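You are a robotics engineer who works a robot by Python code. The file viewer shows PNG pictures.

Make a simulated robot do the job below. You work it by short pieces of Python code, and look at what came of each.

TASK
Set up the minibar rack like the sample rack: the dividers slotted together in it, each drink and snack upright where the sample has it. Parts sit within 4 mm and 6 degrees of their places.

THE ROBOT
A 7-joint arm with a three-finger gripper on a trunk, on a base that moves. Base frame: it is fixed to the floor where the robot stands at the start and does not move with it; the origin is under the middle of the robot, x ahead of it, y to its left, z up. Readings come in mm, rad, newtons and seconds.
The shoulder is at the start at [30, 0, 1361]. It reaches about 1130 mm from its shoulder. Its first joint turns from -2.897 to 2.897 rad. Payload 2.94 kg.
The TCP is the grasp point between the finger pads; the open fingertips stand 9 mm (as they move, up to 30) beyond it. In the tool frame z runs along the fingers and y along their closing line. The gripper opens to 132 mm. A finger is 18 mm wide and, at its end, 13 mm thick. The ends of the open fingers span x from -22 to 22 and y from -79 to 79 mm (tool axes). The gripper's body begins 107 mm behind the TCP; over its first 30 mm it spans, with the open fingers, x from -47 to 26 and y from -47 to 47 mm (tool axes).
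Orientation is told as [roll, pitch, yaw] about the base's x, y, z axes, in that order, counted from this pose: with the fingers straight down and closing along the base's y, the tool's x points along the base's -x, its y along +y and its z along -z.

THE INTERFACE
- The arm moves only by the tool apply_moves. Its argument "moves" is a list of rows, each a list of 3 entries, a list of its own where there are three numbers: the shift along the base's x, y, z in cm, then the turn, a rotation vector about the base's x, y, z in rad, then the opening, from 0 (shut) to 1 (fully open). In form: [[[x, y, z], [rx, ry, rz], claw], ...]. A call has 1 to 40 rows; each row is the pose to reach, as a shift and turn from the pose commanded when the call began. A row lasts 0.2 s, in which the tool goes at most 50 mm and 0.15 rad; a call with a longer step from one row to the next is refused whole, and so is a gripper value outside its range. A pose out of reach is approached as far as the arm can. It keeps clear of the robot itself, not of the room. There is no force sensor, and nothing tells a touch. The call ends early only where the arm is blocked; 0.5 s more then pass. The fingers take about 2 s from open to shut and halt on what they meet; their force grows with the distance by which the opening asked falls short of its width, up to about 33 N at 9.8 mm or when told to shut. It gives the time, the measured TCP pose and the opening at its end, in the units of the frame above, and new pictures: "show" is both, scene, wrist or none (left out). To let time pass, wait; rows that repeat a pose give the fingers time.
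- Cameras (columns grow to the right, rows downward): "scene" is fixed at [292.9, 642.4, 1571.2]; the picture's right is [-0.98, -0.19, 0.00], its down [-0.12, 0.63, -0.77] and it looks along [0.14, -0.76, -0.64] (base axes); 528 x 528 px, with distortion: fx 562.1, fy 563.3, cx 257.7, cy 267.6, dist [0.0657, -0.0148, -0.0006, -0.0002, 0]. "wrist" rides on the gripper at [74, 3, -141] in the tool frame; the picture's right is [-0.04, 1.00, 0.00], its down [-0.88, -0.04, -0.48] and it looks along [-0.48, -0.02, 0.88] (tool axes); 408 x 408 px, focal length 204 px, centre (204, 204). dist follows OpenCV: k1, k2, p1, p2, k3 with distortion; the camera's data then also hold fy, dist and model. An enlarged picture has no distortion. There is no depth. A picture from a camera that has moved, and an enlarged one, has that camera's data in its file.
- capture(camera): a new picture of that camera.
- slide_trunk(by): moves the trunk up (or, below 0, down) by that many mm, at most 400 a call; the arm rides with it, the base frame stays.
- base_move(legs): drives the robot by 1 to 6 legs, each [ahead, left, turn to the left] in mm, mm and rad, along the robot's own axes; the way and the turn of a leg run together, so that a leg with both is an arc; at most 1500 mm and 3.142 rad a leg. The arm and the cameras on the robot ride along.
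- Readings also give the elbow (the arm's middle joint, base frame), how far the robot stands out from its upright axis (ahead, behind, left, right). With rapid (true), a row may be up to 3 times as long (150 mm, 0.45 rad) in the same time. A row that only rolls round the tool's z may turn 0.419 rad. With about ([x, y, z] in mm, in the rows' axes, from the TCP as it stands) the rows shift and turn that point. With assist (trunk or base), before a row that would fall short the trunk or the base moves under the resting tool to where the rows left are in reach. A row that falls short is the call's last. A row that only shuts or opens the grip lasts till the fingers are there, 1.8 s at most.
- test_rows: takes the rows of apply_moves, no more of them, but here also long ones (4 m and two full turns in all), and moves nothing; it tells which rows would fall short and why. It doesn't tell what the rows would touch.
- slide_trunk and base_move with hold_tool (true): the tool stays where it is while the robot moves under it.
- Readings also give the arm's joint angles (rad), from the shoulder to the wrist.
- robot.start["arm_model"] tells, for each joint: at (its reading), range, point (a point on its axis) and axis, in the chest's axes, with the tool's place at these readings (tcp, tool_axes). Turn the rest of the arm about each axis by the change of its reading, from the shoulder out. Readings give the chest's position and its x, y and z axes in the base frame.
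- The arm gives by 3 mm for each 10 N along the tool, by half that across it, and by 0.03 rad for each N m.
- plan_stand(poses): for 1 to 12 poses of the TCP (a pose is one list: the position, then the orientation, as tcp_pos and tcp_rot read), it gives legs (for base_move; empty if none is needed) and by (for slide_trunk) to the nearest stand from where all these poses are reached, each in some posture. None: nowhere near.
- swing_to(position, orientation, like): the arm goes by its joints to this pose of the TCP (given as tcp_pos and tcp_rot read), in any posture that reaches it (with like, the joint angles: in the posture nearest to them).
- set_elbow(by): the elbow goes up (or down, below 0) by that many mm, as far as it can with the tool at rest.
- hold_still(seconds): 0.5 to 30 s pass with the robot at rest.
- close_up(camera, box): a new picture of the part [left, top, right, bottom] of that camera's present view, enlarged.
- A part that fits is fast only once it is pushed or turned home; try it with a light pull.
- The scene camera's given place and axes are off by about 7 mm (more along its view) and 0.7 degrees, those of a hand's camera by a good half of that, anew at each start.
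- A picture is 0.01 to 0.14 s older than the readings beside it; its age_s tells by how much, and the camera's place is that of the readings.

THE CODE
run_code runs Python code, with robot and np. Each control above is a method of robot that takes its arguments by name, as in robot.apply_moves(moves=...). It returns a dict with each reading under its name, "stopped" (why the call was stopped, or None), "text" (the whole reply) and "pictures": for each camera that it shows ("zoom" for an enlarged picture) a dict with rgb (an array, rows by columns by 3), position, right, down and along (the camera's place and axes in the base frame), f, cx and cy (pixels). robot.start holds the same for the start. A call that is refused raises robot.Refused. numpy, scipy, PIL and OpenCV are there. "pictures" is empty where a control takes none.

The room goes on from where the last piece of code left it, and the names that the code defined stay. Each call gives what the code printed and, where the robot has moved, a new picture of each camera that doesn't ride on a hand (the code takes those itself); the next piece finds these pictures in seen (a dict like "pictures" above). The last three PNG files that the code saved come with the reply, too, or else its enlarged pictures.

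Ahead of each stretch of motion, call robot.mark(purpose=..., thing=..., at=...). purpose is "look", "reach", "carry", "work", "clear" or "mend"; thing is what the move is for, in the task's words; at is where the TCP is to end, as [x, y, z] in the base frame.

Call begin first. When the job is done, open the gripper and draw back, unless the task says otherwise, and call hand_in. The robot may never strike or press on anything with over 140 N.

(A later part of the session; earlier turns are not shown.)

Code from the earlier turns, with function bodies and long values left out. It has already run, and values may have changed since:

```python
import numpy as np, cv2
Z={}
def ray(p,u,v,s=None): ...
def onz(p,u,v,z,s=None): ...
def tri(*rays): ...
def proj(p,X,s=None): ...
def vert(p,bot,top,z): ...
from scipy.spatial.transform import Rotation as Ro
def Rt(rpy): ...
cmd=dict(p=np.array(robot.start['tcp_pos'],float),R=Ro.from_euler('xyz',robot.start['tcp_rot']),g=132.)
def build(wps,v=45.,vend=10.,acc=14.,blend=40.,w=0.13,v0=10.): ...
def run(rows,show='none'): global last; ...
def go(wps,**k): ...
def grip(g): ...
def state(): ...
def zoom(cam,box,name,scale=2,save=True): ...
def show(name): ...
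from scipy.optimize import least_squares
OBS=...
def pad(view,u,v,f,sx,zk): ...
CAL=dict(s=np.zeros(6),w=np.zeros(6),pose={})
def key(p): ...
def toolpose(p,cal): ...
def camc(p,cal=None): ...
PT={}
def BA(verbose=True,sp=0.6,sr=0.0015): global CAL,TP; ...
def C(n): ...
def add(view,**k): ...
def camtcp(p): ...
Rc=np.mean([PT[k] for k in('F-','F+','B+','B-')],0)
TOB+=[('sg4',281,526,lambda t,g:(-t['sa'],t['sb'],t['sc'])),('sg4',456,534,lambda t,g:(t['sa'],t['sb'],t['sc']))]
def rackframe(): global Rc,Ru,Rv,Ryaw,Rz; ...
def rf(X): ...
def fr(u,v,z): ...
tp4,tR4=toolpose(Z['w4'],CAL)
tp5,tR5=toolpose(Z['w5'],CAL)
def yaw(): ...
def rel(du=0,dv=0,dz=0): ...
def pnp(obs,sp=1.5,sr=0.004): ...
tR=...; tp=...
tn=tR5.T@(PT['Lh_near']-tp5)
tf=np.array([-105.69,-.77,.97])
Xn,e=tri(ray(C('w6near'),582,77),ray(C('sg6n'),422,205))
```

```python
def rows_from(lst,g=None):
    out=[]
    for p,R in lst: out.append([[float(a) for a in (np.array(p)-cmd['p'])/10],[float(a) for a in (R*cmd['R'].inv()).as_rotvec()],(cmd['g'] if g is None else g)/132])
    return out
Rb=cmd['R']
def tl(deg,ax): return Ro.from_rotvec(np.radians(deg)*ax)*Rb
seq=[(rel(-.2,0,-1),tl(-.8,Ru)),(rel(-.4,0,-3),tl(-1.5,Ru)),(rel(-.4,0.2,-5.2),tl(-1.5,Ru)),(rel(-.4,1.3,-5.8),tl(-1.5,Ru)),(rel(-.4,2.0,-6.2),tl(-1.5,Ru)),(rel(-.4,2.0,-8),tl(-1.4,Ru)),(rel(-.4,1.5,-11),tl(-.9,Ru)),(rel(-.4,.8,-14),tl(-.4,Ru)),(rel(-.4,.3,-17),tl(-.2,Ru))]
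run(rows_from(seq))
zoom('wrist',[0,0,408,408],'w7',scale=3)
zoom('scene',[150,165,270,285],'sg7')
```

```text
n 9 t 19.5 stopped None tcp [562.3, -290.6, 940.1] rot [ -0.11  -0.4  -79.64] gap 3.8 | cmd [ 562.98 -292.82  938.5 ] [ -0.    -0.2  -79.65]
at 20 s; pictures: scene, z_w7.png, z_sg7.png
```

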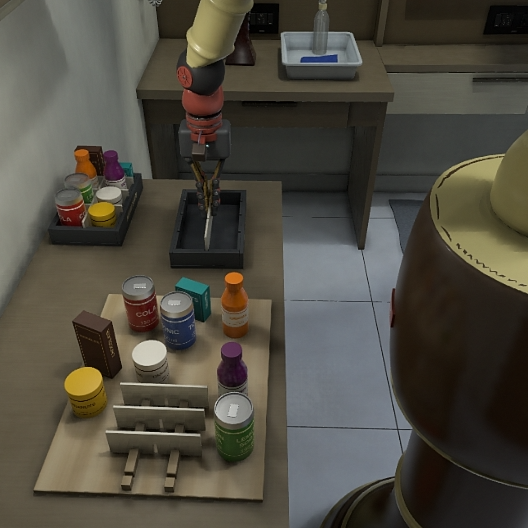

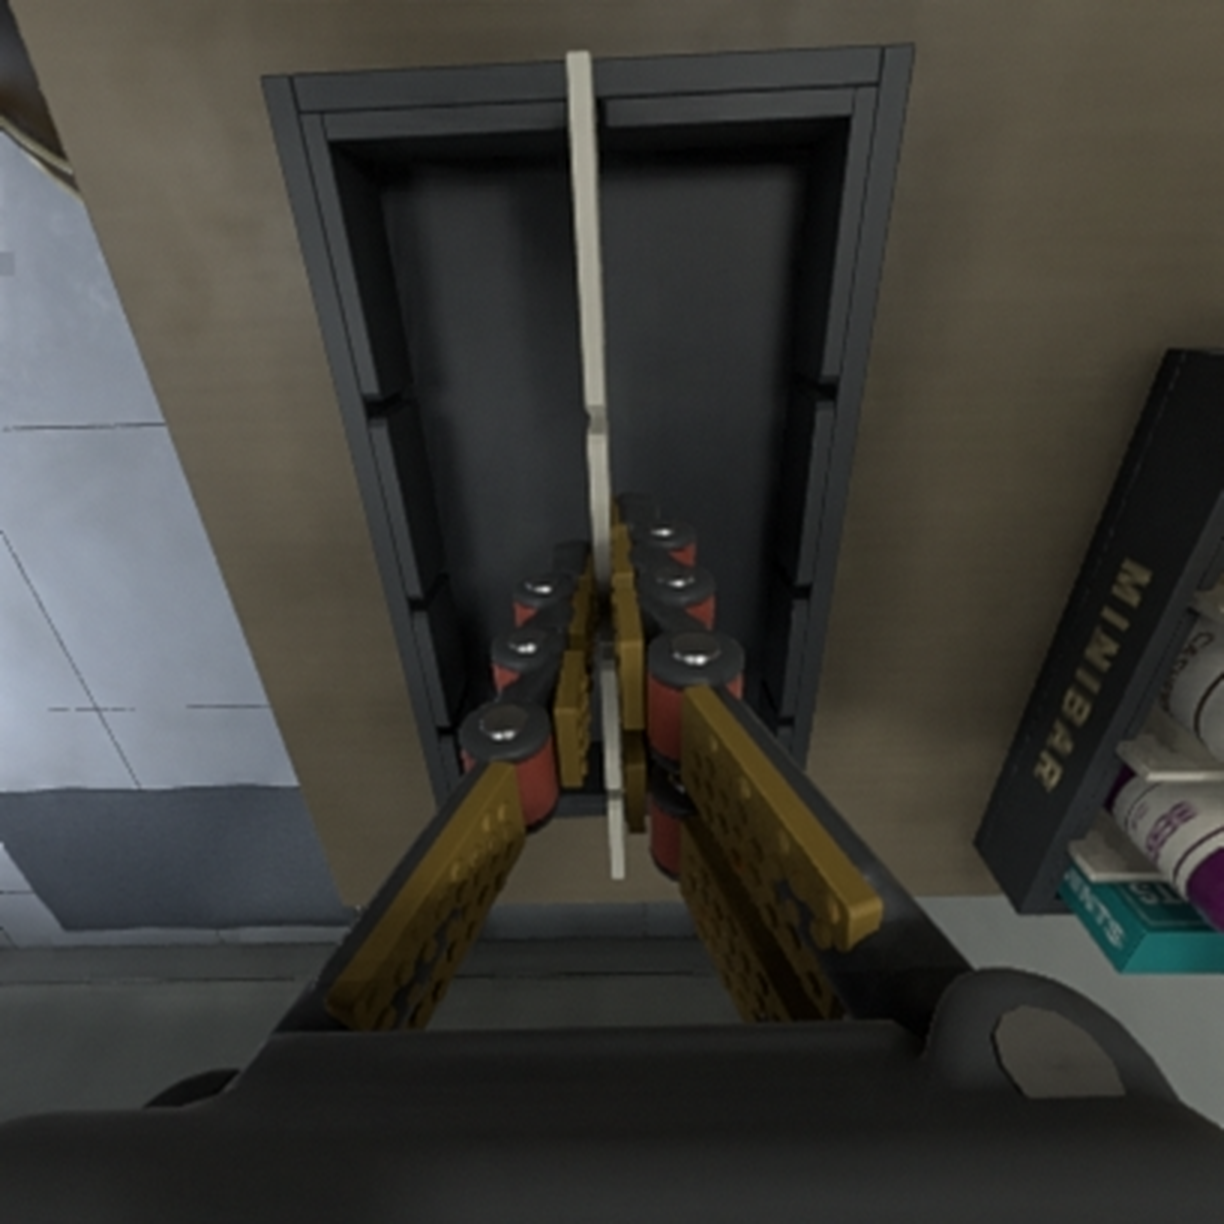

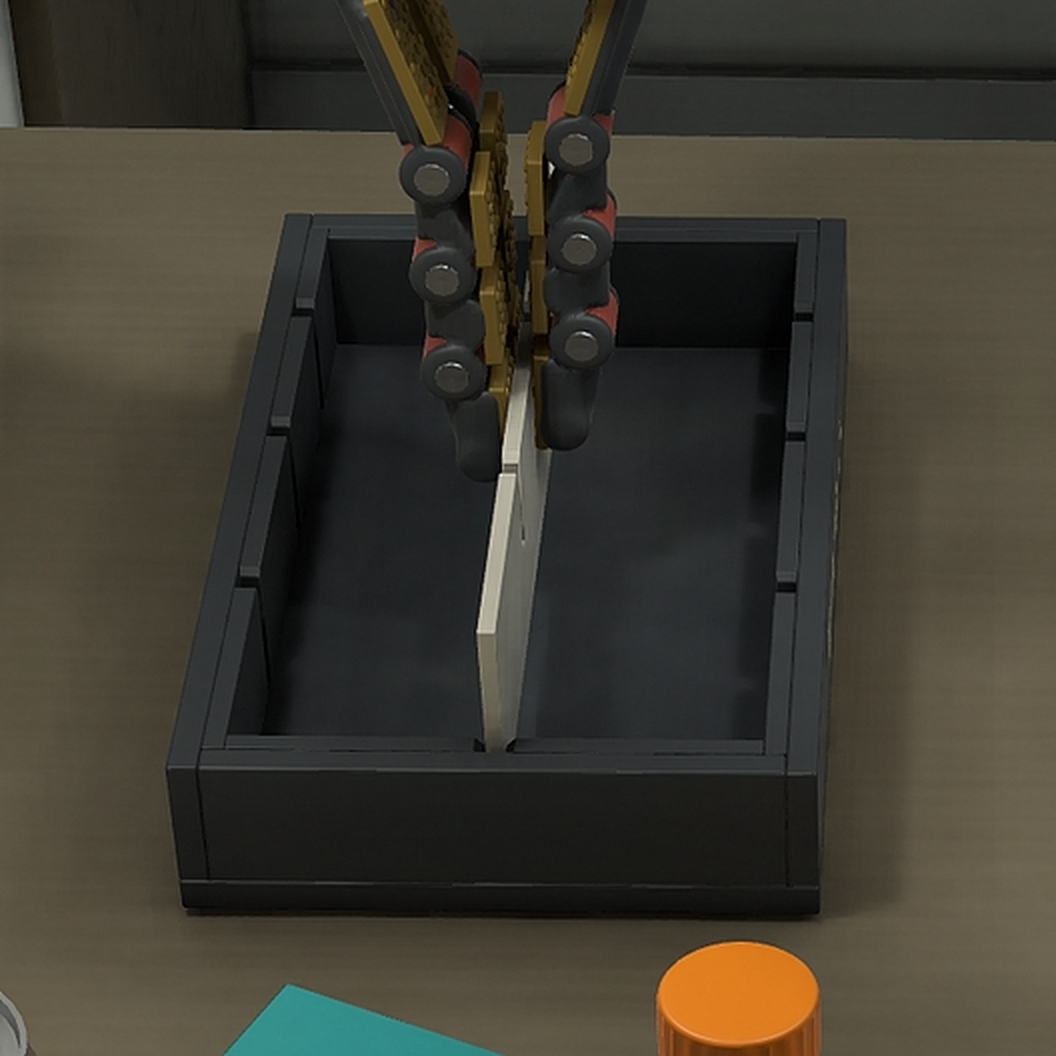

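```python
go([(rel(0.2,-0.2,-21.5),Rb,0)],v=8,v0=6,vend=2.5)
zoom('wrist',[0,0,408,408],'w8',scale=3)
zoom('scene',[150,165,270,285],'sg8')
```

```text
n 8 t 21.4 stopped None tcp [563.8, -291.1, 921.1] rot [ -0.11   0.23 -79.76] gap 3.8 | cmd [ 563.21 -292.98  917.  ] [  0.     0.   -79.65]
at 21 s; pictures: scene, z_w8.png, z_sg8.png
```

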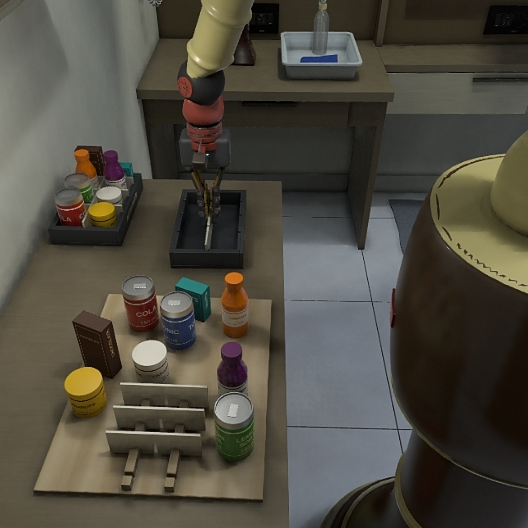

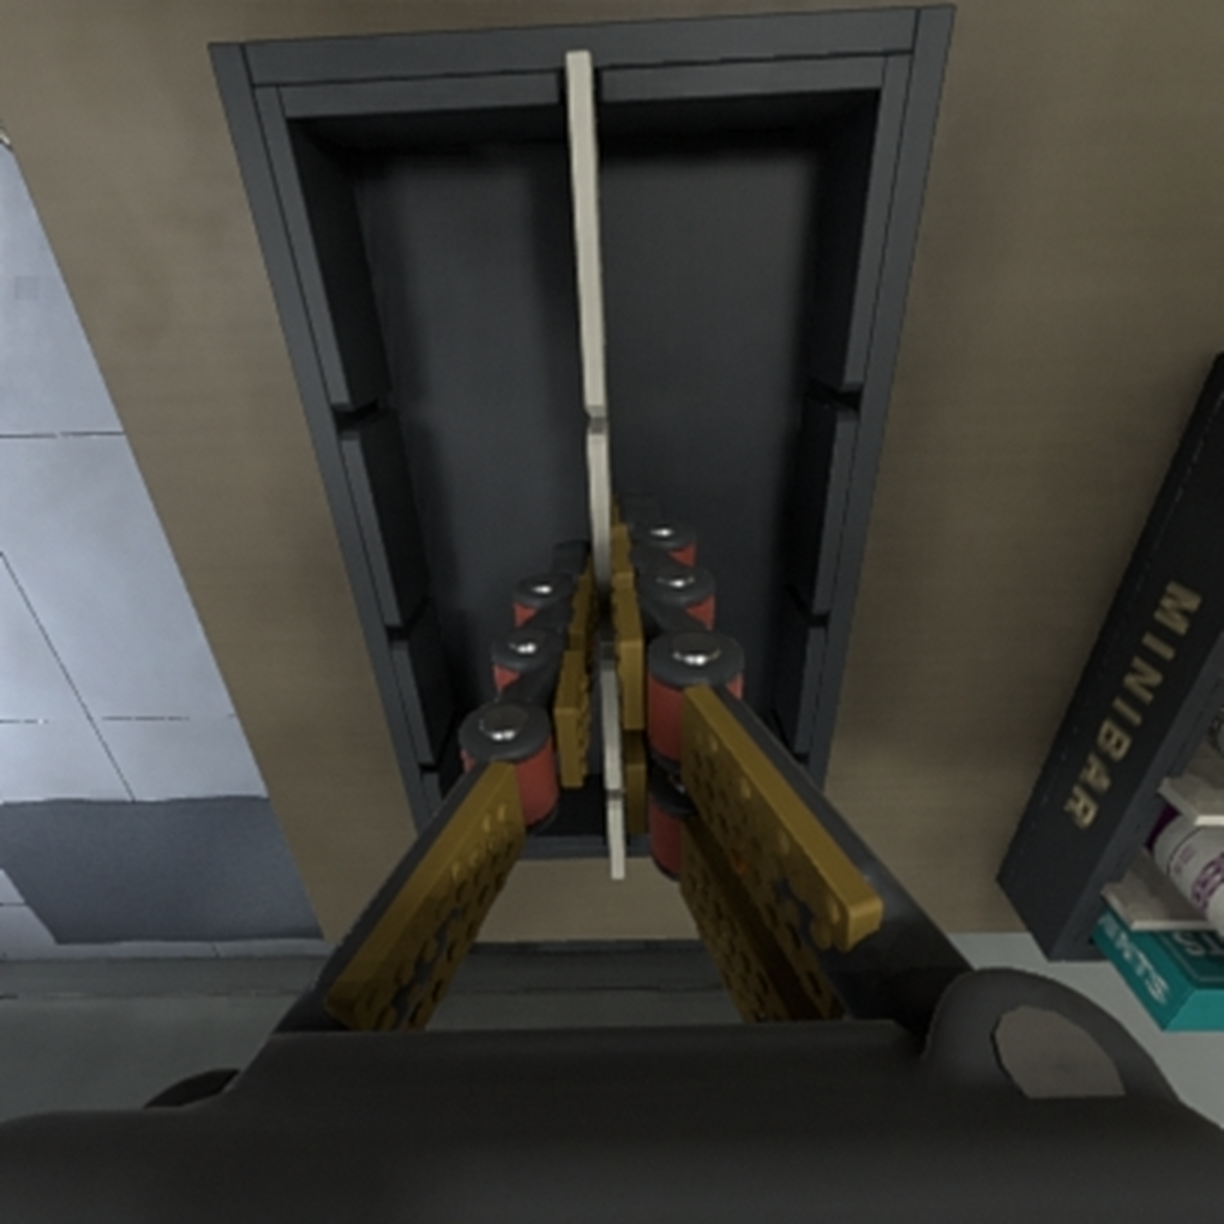

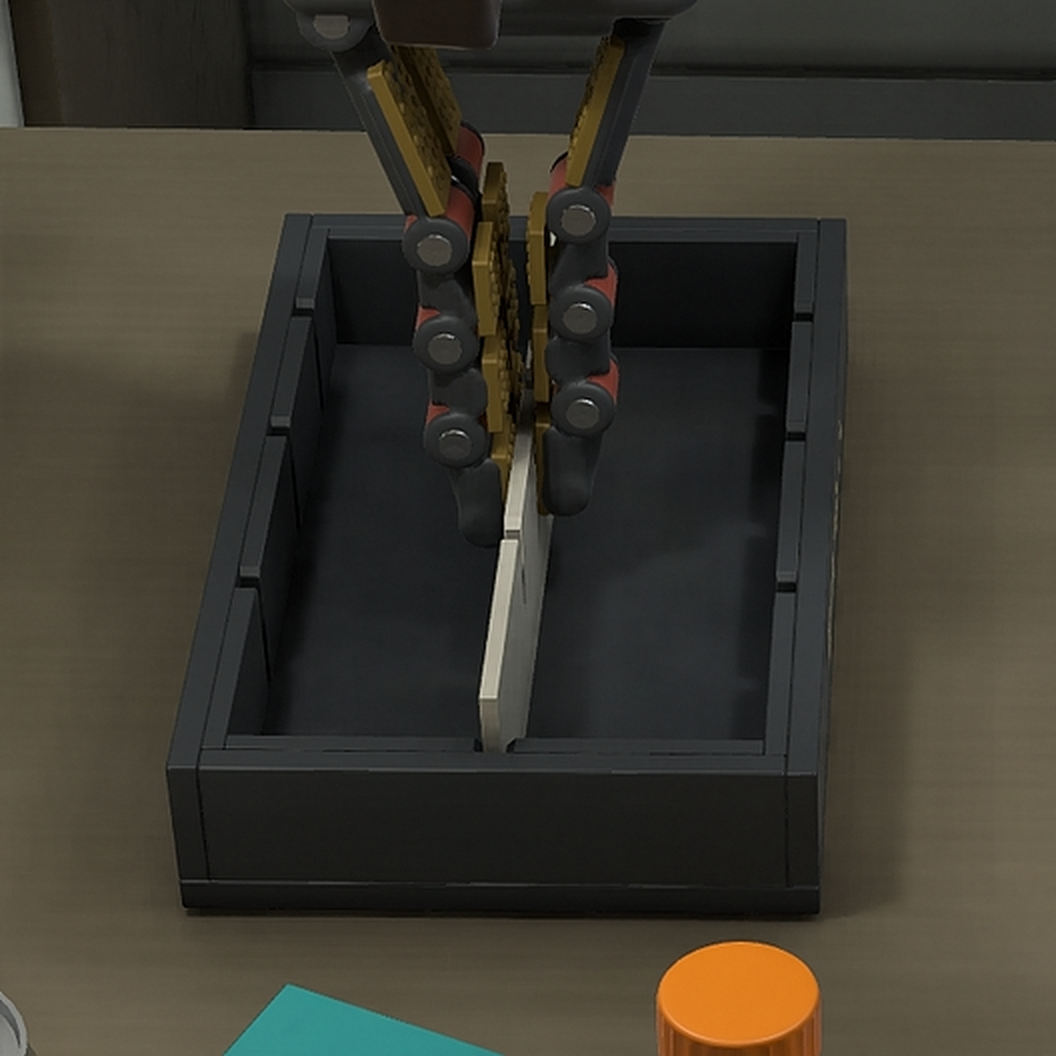

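```python
for n in ['S1-','S1+','S2-','S2+','S3-']:print(n,PT[n])
d=(PT['S1+']-PT['S1-']+PT['S2+']-PT['S2-'])/2;SL=np.linalg.norm(d[:2]);Syaw=np.degrees(np.arctan2(d[1],d[0]));Su=np.array([d[0],d[1],0])/SL;print(SL,Syaw)
G3=PT['S3-']+Su*(SL/2+30)
robot.mark(purpose='clear',thing='long divider',at=[float(cmd['p'][0]),float(cmd['p'][1]),965])
run([[[0,0,0.2],[0,0,0],20/132],[[0,0,0.2],[0,0,0],20/132]])
robot.mark(purpose='reach',thing='first short divider',at=[float(G3[0]),float(G3[1]),917])
p=cmd['p']
go([((p[0],p[1],975),yaw(),20,30),((p[0],p[1]+90,1040),-68,20),((G3[0],G3[1]-60,1040),2,20),((G3[0],G3[1]-.3,985),Syaw,20),((G3[0],G3[1]-.3,917),Syaw,20,25)],vend=5)
zoom('wrist',[0,0,408,408],'w9',scale=3)
```

```text
S1- [455.05 140.24 918.65]
S1+ [580.39 157.8  918.75]
S2- [449.5  179.7  918.53]
S2+ [575.05 197.18 918.34]
S3- [443.89 219.39 918.49]
126.66472566672999 7.949202236270577
n 2 t 22.4 stopped None tcp [563.7, -290.6, 921.3] rot [ -0.23   0.   -79.64] gap 19.7 | cmd [ 563.21 -292.98  919.  ] [  0.     0.   -79.65]
n 19 t 27.4 stopped None tcp [536.1, 233.0, 918.2] rot [0.11 0.06 7.73] gap 19.7 | cmd [536.32 232.   917.  ] [0.   0.   7.95]
at 27 s; pictures: scene, z_w9.png
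```

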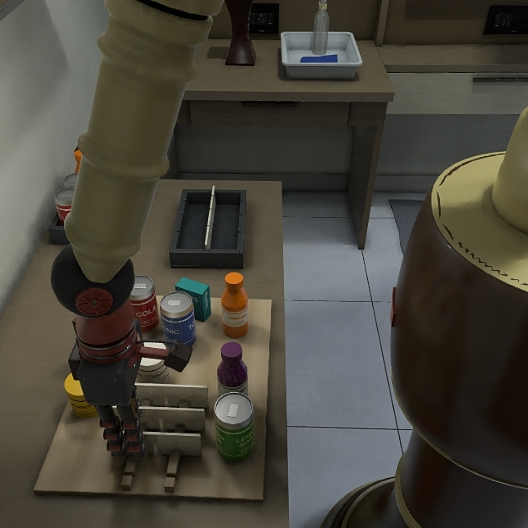

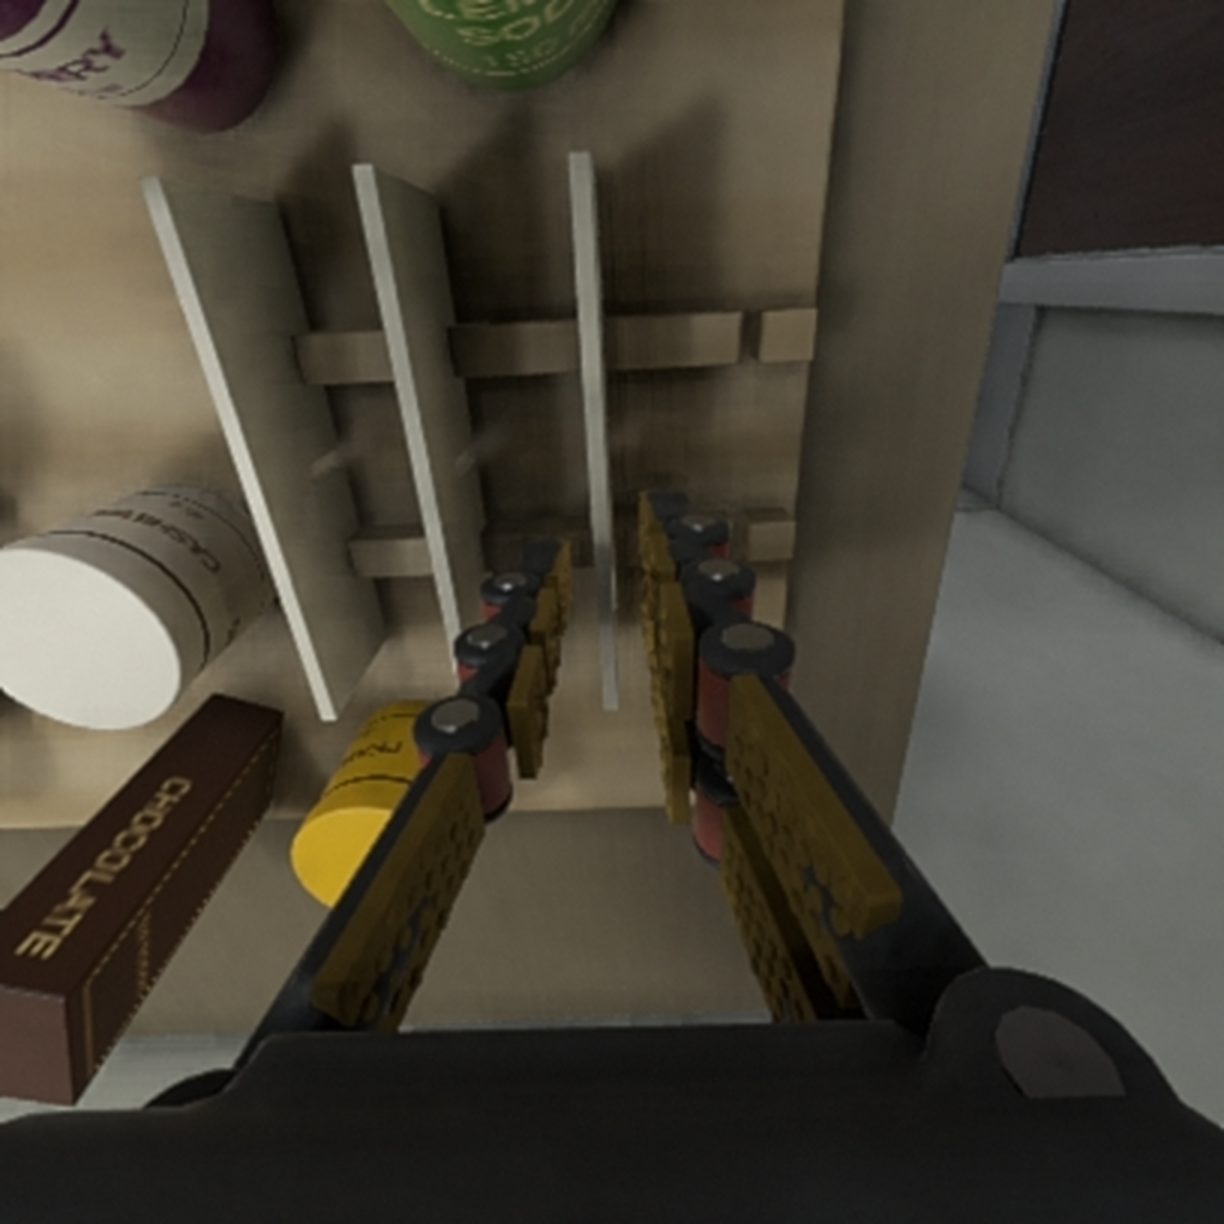

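```python
grip(0)
def white_ends(name):
    """top-edge ends of the held divider from the wrist picture (bright strip on the centre line)"""
    p=Z[name];im=p['rgb'].astype(float).mean(2);return im
zoom('wrist',[0,0,408,408],'w10',scale=3,save=False)
tp,tR=toolpose(Z['w9'],CAL)
for uv in[(579,153),(611,709)]:
    X=onz(C('w9'),*uv,918.5);print(X,tR.T@(X-tp))
BIAS=np.array([0,1.2,1.4])
T=fr(30,-69.1,970.5)-BIAS
robot.mark(purpose='carry',thing='first short divider',at=[float(T[0]),float(T[1]),920])
p=cmd['p']
go([((p[0],p[1],965),yaw(),0,25),((p[0]+2,p[1]-15,1068),yaw(),0),((T[0]-8,T[1]+130,1068),Ryaw,0),((T[0],T[1],1020),Ryaw,0),(T,Ryaw,0)],blend=45,vend=5)
zoom('wrist',[0,0,408,408],'w11',scale=3)
zoom('scene',[150,150,270,270],'sg11')
```

```text
n 1 t 28.6 stopped None tcp [536.2, 232.7, 918.3] rot [0.   0.11 7.73] gap 3.8 | cmd [536.32 232.   917.  ] [0.   0.   7.95]
[443.27 219.88 918.5 ] [93.75 -0.51 -0.21]
[568.99 237.41 918.5 ] [-33.18  -0.05  -0.33]
n 20 t 33.8 stopped None tcp [604.3, -352.7, 971.3] rot [-0.17  0.    9.8 ] gap 3.8 | cmd [ 604.29 -353.56  969.1 ] [ 0.    0.   10.07]
at 34 s; pictures: scene, z_w11.png, z_sg11.png
```

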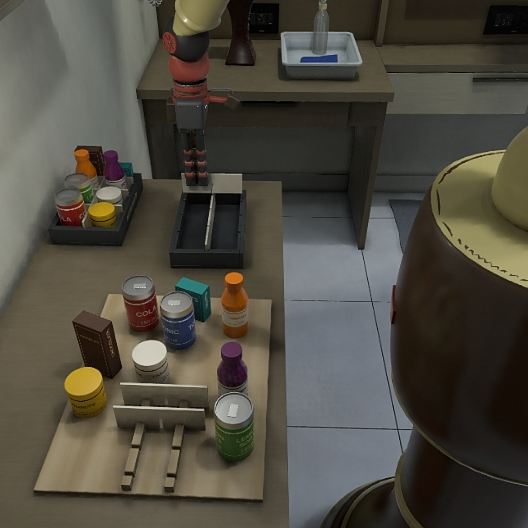

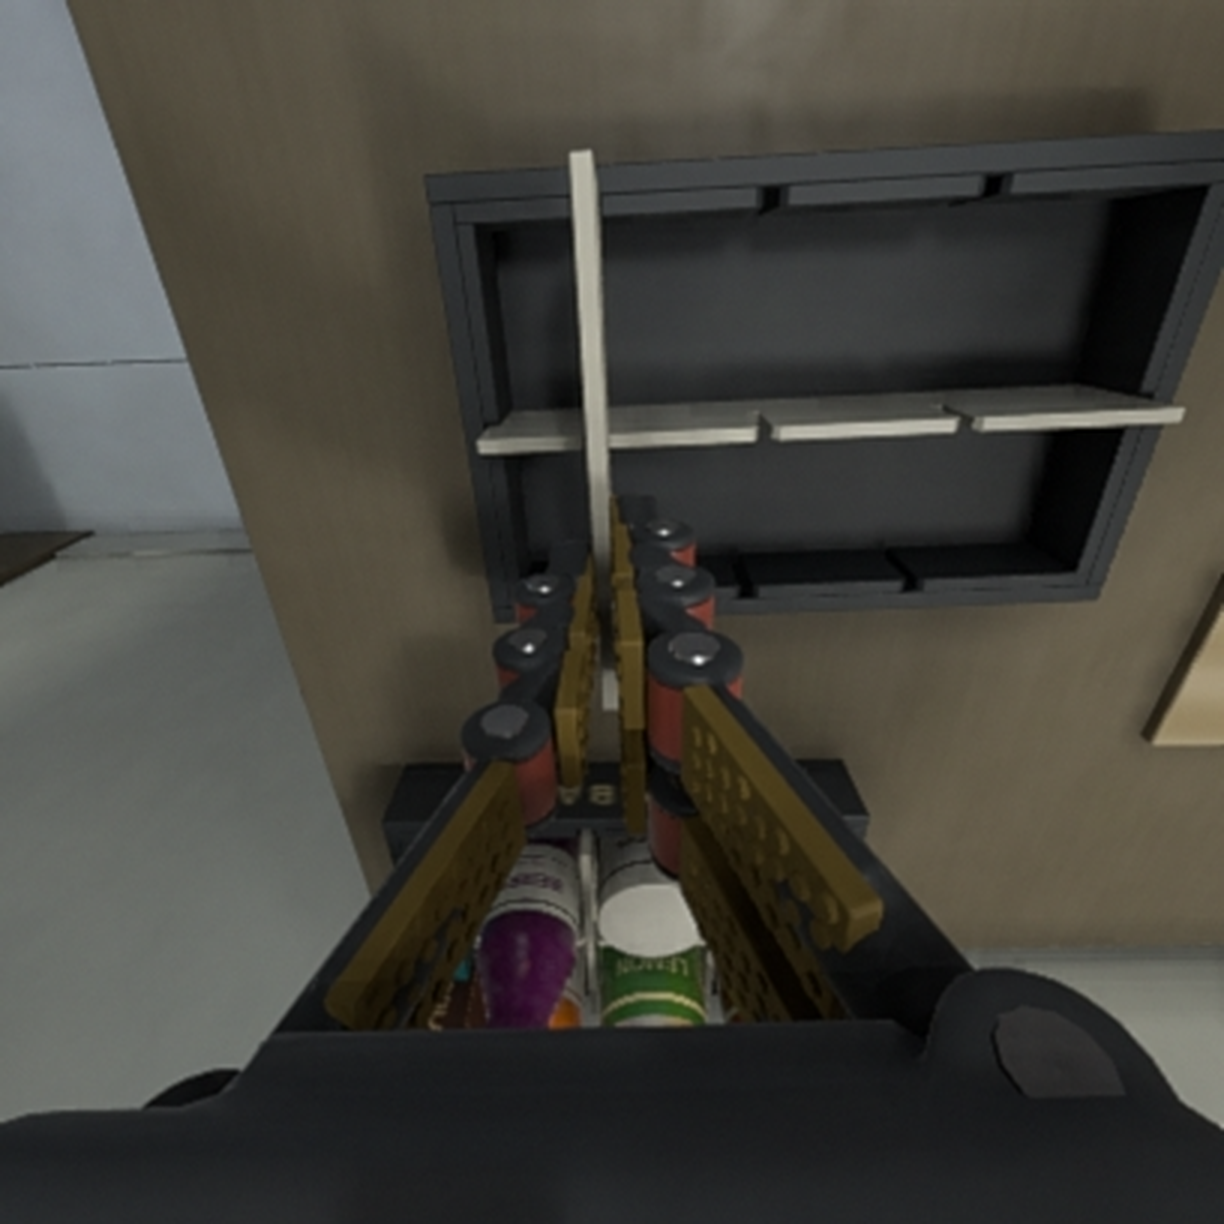

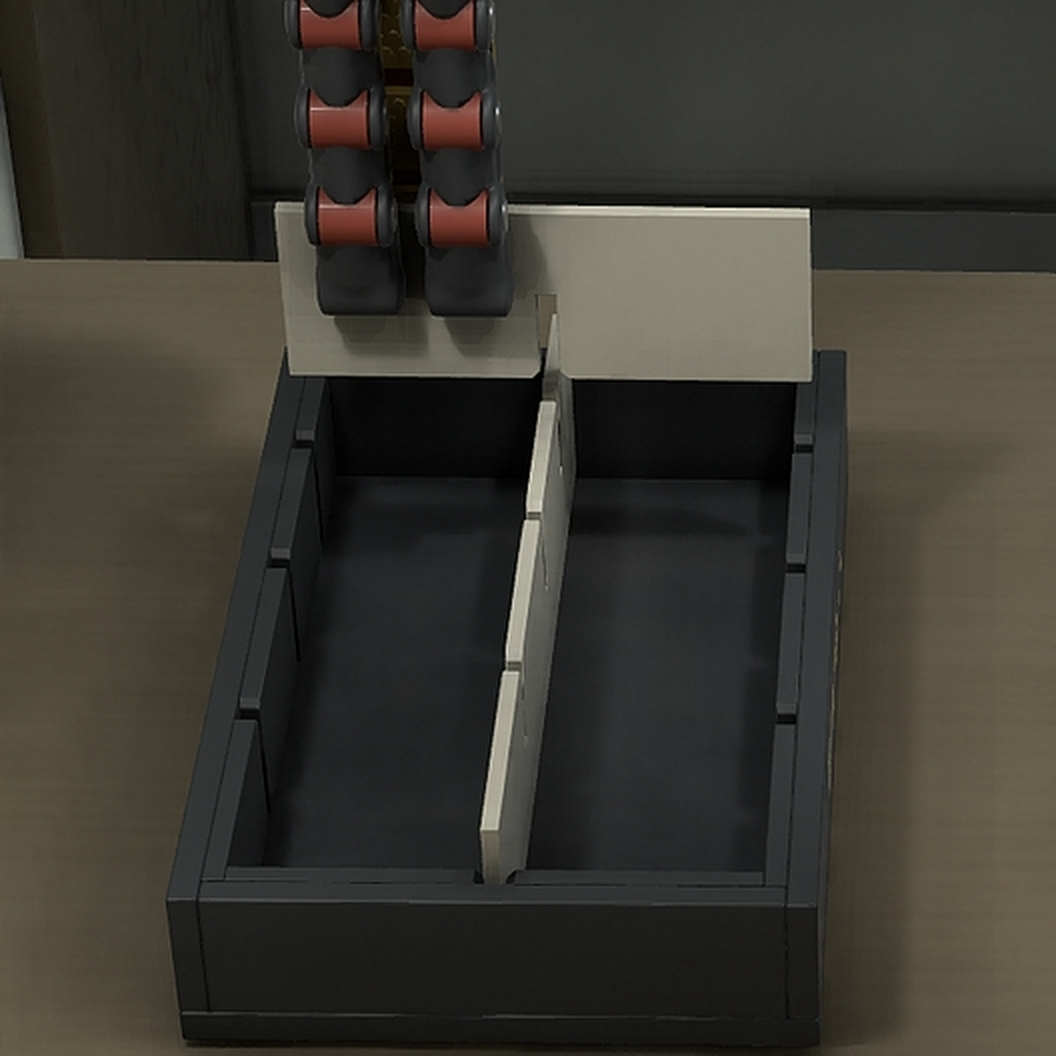

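```python
tp,tR=pnp([('w11','F-',426,176),('w11','B-',495,623),('w11','B+',1099,598),('w11','iF-',473,224),('w11','gF2',772,197),('w11','gF3',993,184),('w11','gB2',749,592),('w11','gB3',912,584)])
def on_toolz(view,uv,tz):
    tp,tR=toolpose(Z[view],CAL);o,d=ray(C(view),*uv);o=tR.T@(o-tp);d=tR.T@d;return o+d*(tz-o[2])/d[2]
def on_v(view,uv,v):
    o,d=ray(C(view),*uv);return rf(o+d*(v-(o-Rc)@Rv)/(d@Rv))
ends=[]
for uv in[(581,152),(611,709)]:
    t=on_toolz('w11',uv,-0.3);X=tp+tR@t;print(t,rf(X),rf(X+46*tR[:,2]));ends.append(rf(X+46*tR[:,2]))
vv=np.mean(ends,0)[1]+2
for n,uv in dict(bl=(290,375),br=(811,381),tl=(274,208),tr=(809,214),slot=(546,295)).items():print(n,on_v('sg11',uv,vv))
for n,uv in dict(seamB=(296,436),seamF=(813,441)).items():print(n,rf(onz(C('sg11'),*uv,Rz)))
print('long',[rf(onz(C('w11'),*uv,920.3)) for uv in[(479,449),(765,434),(966,425),(1183,415)]])
print('long s',[rf(onz(C('sg11'),*uv,920.3)) for uv in[(489,830),(513,667),(533,516),(547,402)]])
zoom('wrist',[130,35,270,175],'w11n',scale=3)
zoom('scene',[175,170,250,210],'sg11n')
```

```text
pose corr [-0.09  1.1   0.59] [ 0.02  0.05 -0.06] res [ 0.03 -0.16  0.17  0.17 -0.68  0.27 -0.03  0.5   0.23 -0.13  0.51 -0.44
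 -0.01 -0.08  0.07  0.14]
[93.87 -0.13 -0.3 ] [-63.8  -67.92 972.27] [-63.84 -68.03 926.27]
[-33.21  -0.05  -0.3 ] [ 63.27 -68.58 972.17] [ 63.23 -68.7  926.17]
bl [ 62.66 -66.36 927.22]
br [-63.8  -66.36 926.83]
tl [ 62.63 -66.36 973.45]
tr [-64.04 -66.36 973.07]
slot [ -0.65 -66.36 950.29]
seamB [ 63.55 -71.84 906.22]
seamF [-63.79 -71.69 906.22]
long [array([   0.95, -106.72,  920.3 ]), array([  0.5 , -18.59, 920.3 ]), array([  0.65,  42.18, 920.3 ]), array([  0.73, 106.77, 920.3 ])]
long s [array([  0.14, 105.77, 920.3 ]), array([ -0.14,  44.92, 920.3 ]), array([  0.11, -16.37, 920.3 ]), array([  0.57, -66.17, 920.3 ])]
at 34 s; pictures: z_w11n.png, z_sg11n.png
```

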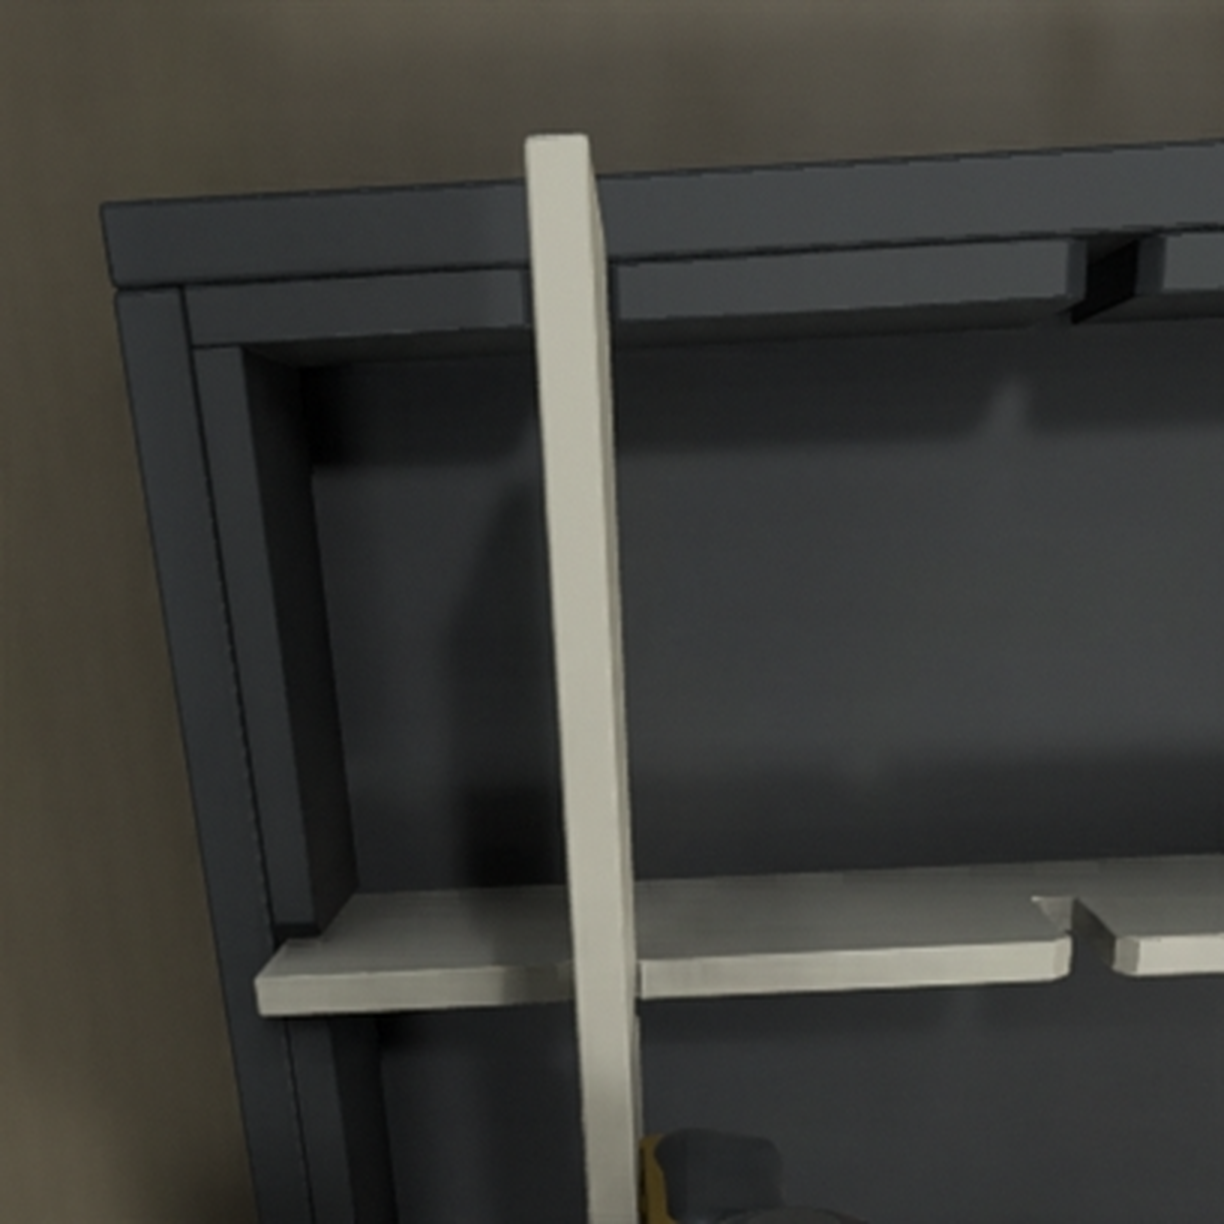

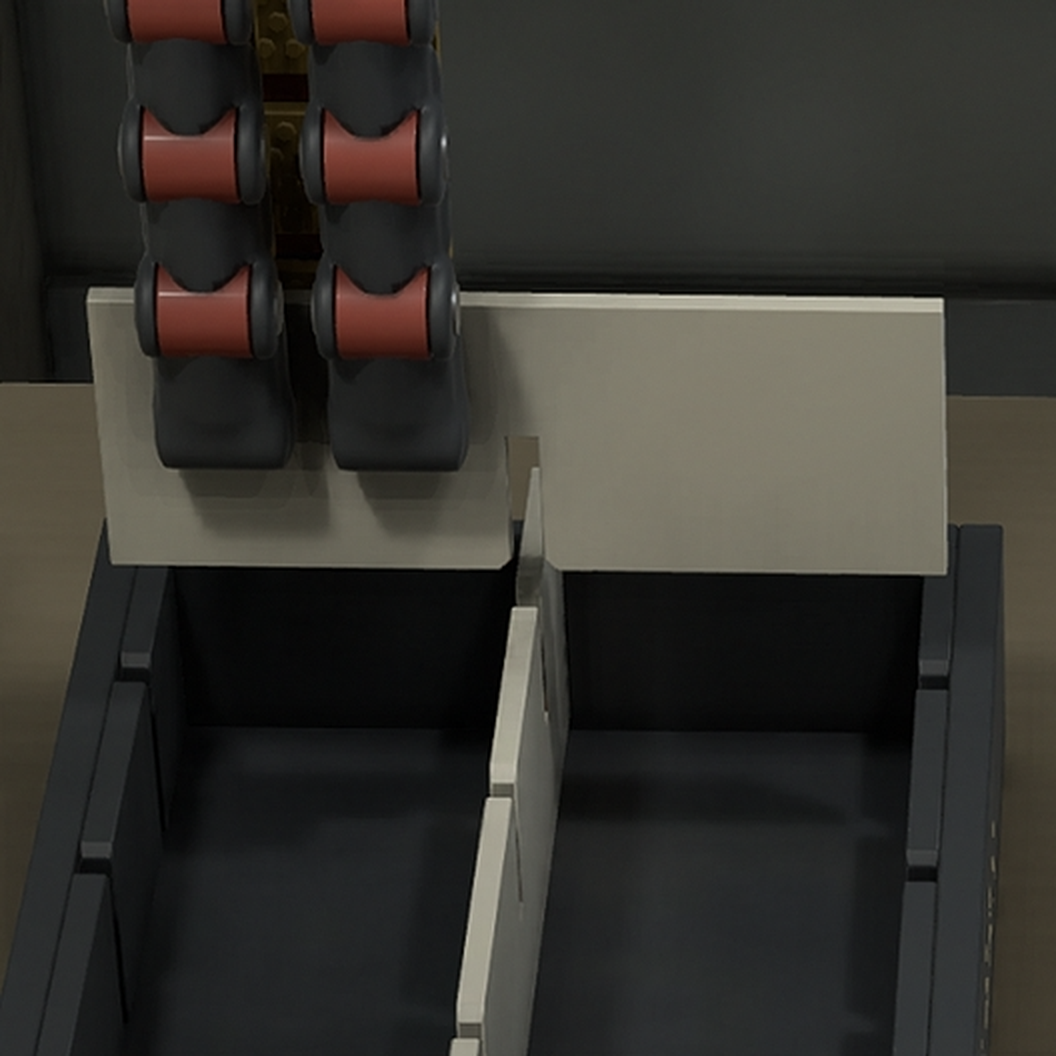

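```python
print([rf(onz(C('w11n'),*uv,Rz)) for uv in[(571,295),(1116,266)]],[rf(onz(C('w11n'),*uv,920.3)) for uv in[(1092,955),(258,997)]])
g1=rf(onz(C('w11n'),571,295,Rz))[1]
def insert_short(du,dv,dyaw,zb,off=30.3,final=892):
    """du,dv,dyaw: corrections of the bottom centre; zb its present height; off: TCP offset along u"""
    Rn=Ro.from_euler('z',dyaw,degrees=True)
    arm=off*Ru+np.array([0,0,46.]);B0=cmd['p']-arm;Rb=Rn*cmd['R'];seq=[]
    for z,b,t in[(921,.5,1),(914,1.2,2.2),(909,1.2,2.5),(905.3,1.2,2.5),(905,0,2.5),(904.7,-.8,2.5),(902.5,-.8,2.5),(899.5,-.6,1.5),(896,-.3,.5),(final,0,0)]:
        Tl=Ro.from_rotvec(-np.radians(t)*Rv)
        seq.append((B0+(du+b)*Ru+dv*Rv+np.array([0,0,z-zb])+(Tl*Rn).apply(arm),Tl*Rb))
    return seq
seq=insert_short(0.4,np.mean([g1,-69.2])+68.36,0.3,926.5)
# check: front end must be the low one
print(Ro.from_rotvec(-np.radians(2.5)*Rv).apply(-63*Ru))
run(rows_from(seq))
zoom('wrist',[0,0,408,408],'w12',scale=3)
zoom('scene',[150,150,270,270],'sg12')
```

```text
[array([-61.37, -69.68, 906.22]), array([-61.23, -17.55, 906.22])] [array([  0.33, -18.51, 920.3 ]), array([   0.59, -106.62,  920.3 ])]
[-61.97 -11.01  -2.75]
n 10 t 36.3 stopped None tcp [604.2, -352.0, 937.0] rot [ 0.23 -0.11 10.31] gap 3.8 | cmd [ 604.84 -354.4   934.6 ] [ 0.    0.   10.37]
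at 36 s; pictures: scene, z_w12.png, z_sg12.png
```

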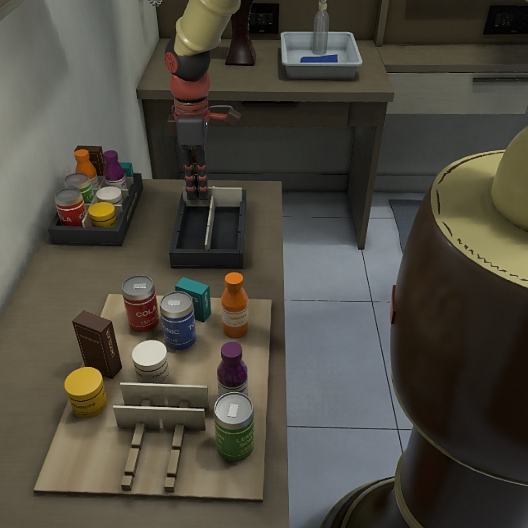

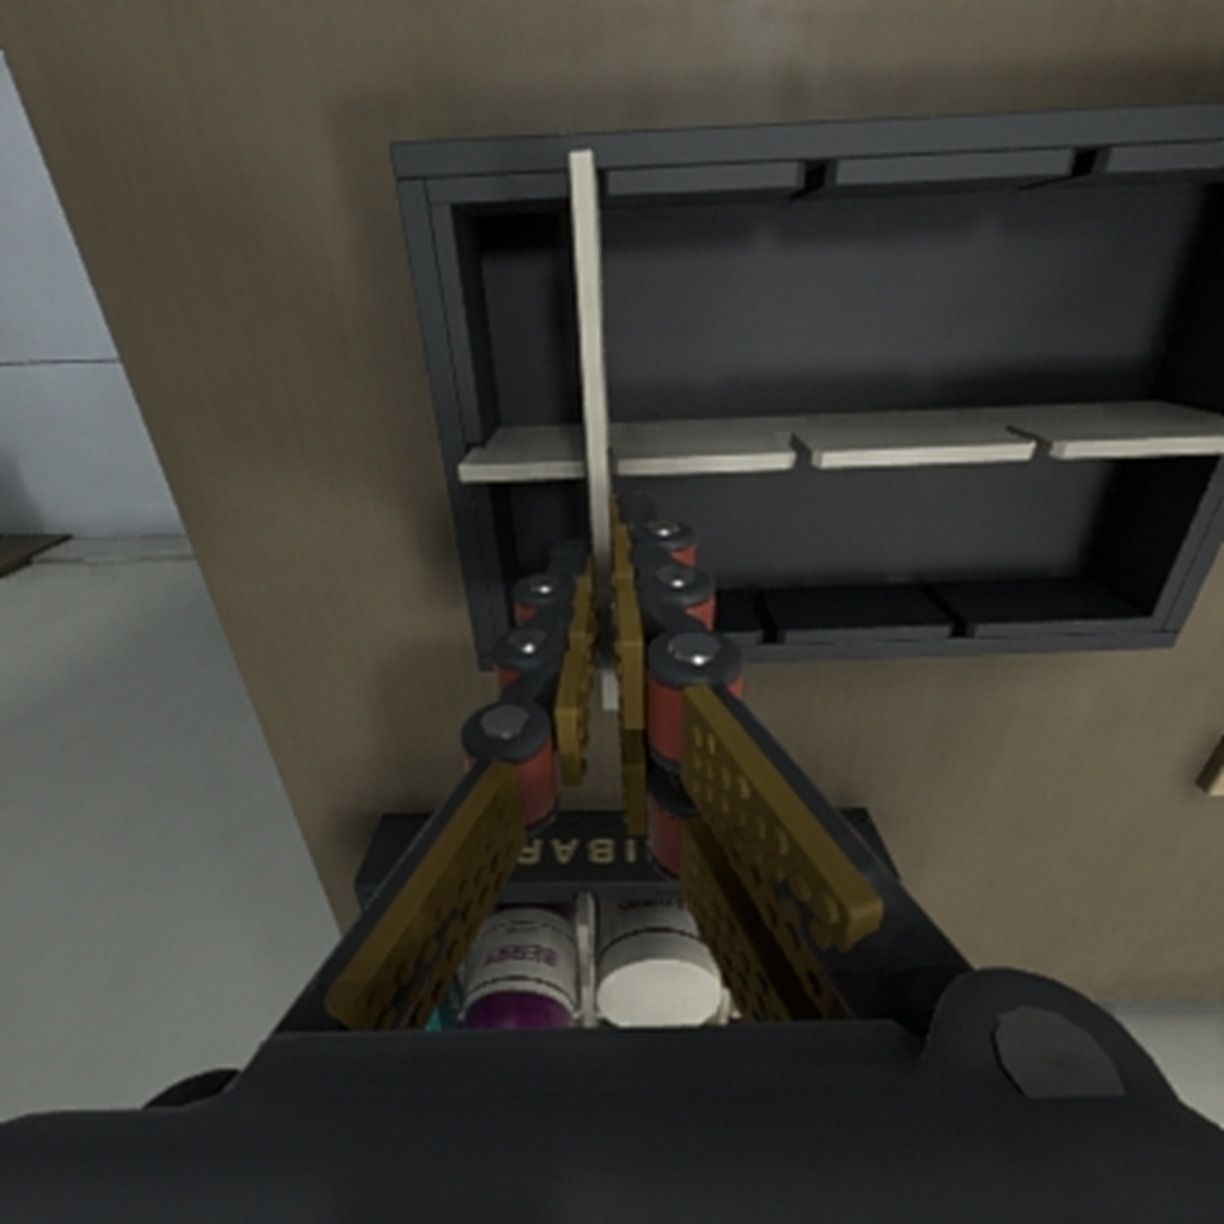

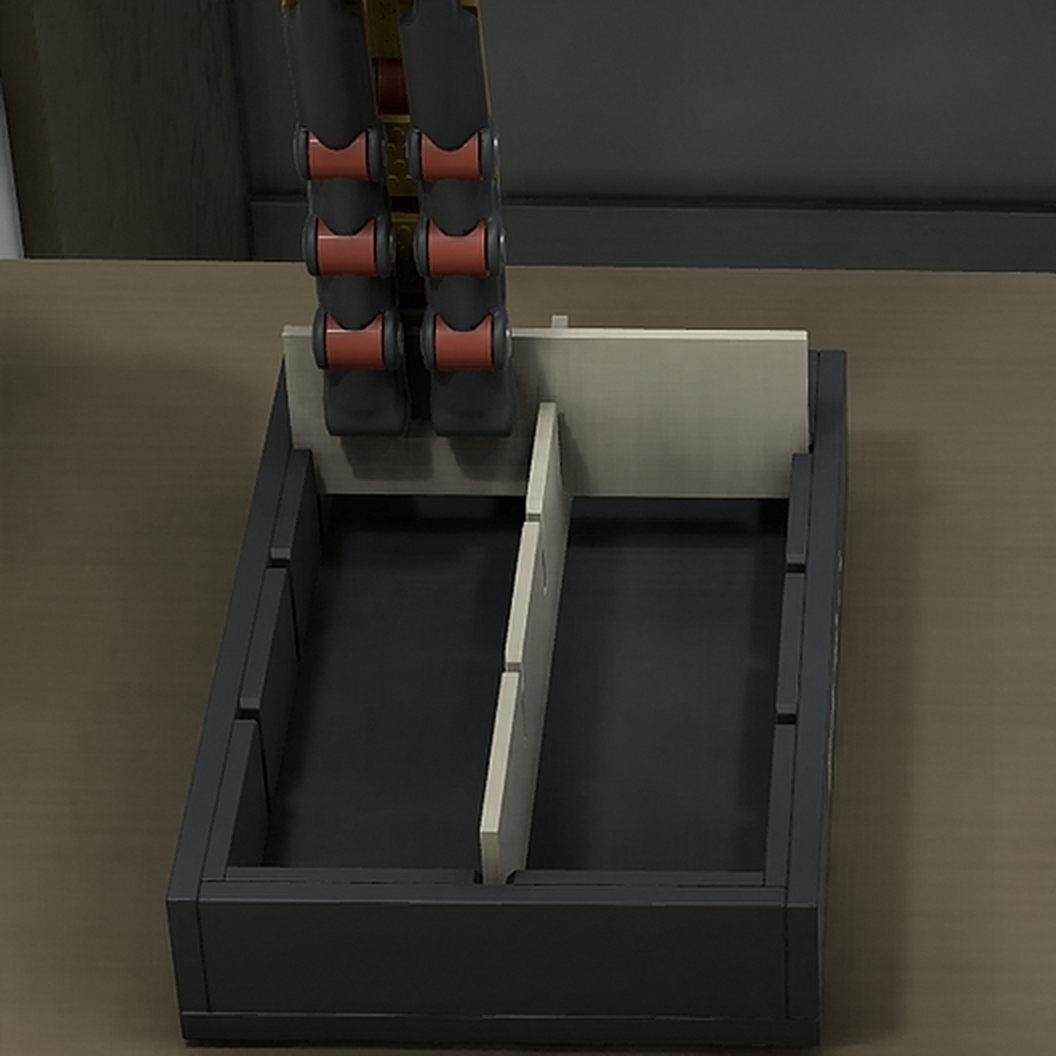

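```python
go([(rel(0,0,-19.3),cmd['R'],0)],v=8,v0=6,vend=2.5)
zoom('scene',[150,150,270,270],'sg13')
print([on_v('sg13',uv,-67.5) for uv in[(290,397),(806,402)]])
```

```text
n 7 t 37.8 stopped None tcp [605.8, -353.3, 919.4] rot [ 0.34 -0.06 10.31] gap 3.8 | cmd [ 604.84 -354.4   915.3 ] [ 0.    0.   10.37]
[array([ 63.37, -67.5 , 920.23]), array([-62.44, -67.5 , 920.12])]
at 38 s; pictures: scene, z_sg13.png
```

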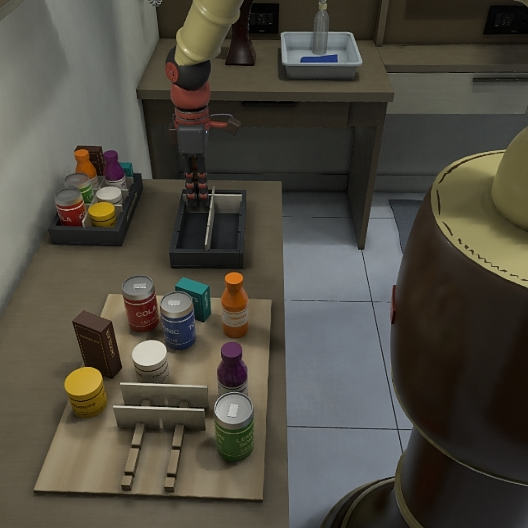

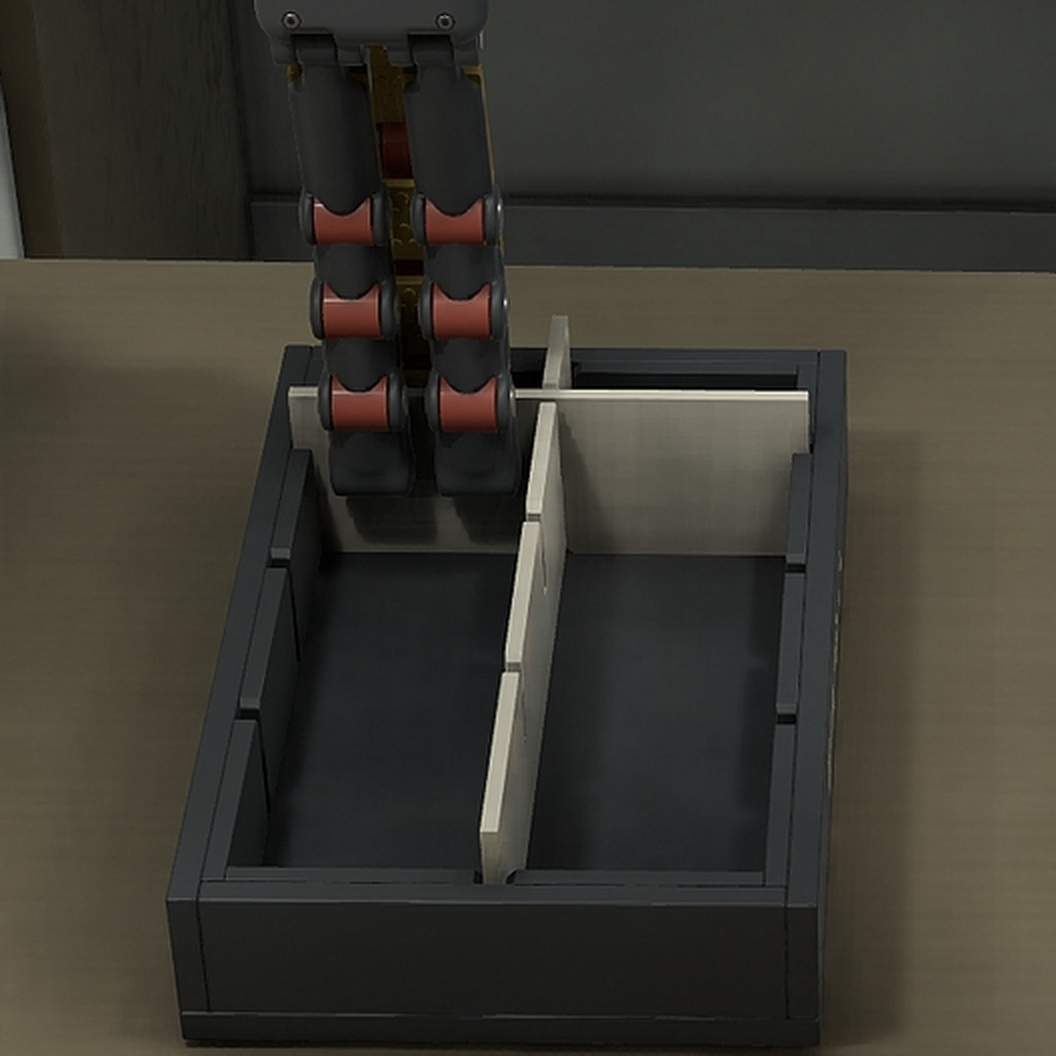

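```python
def release(thing,g,dz=2,top=965):
    robot.mark(purpose='clear',thing=thing,at=[float(cmd['p'][0]),float(cmd['p'][1]),top])
    run([[[0,0,dz/10],[0,0,0],g/132],[[0,0,dz/10],[0,0,0],g/132]])
G2=PT['S2-']+Su*(SL/2+30)
release('first short divider',18)
robot.mark(purpose='reach',thing='second short divider',at=[float(G2[0]),float(G2[1]),917])
p=cmd['p']
go([((p[0],p[1],975),yaw(),18,30),((p[0]-10,p[1]+90,1040),yaw(),18),((G2[0],G2[1]-60,1040),Syaw,18),((G2[0],G2[1]-.3,985),Syaw,18),((G2[0],G2[1]-.3,917),Syaw,18,25)],vend=5)
zoom('wrist',[0,0,408,408],'w14',scale=3)
```

```text
n 2 t 38.8 stopped None tcp [604.7, -353.2, 918.4] rot [ 0.29  0.06 10.37] gap 17.9 | cmd [ 604.84 -354.4   917.3 ] [ 0.    0.   10.37]
n 19 t 43.7 stopped None tcp [543.4, 193.1, 917.7] rot [ 0.   -0.06  8.19] gap 17.9 | cmd [541.93 192.31 917.  ] [0.   0.   7.95]
at 44 s; pictures: scene, z_w14.png
```

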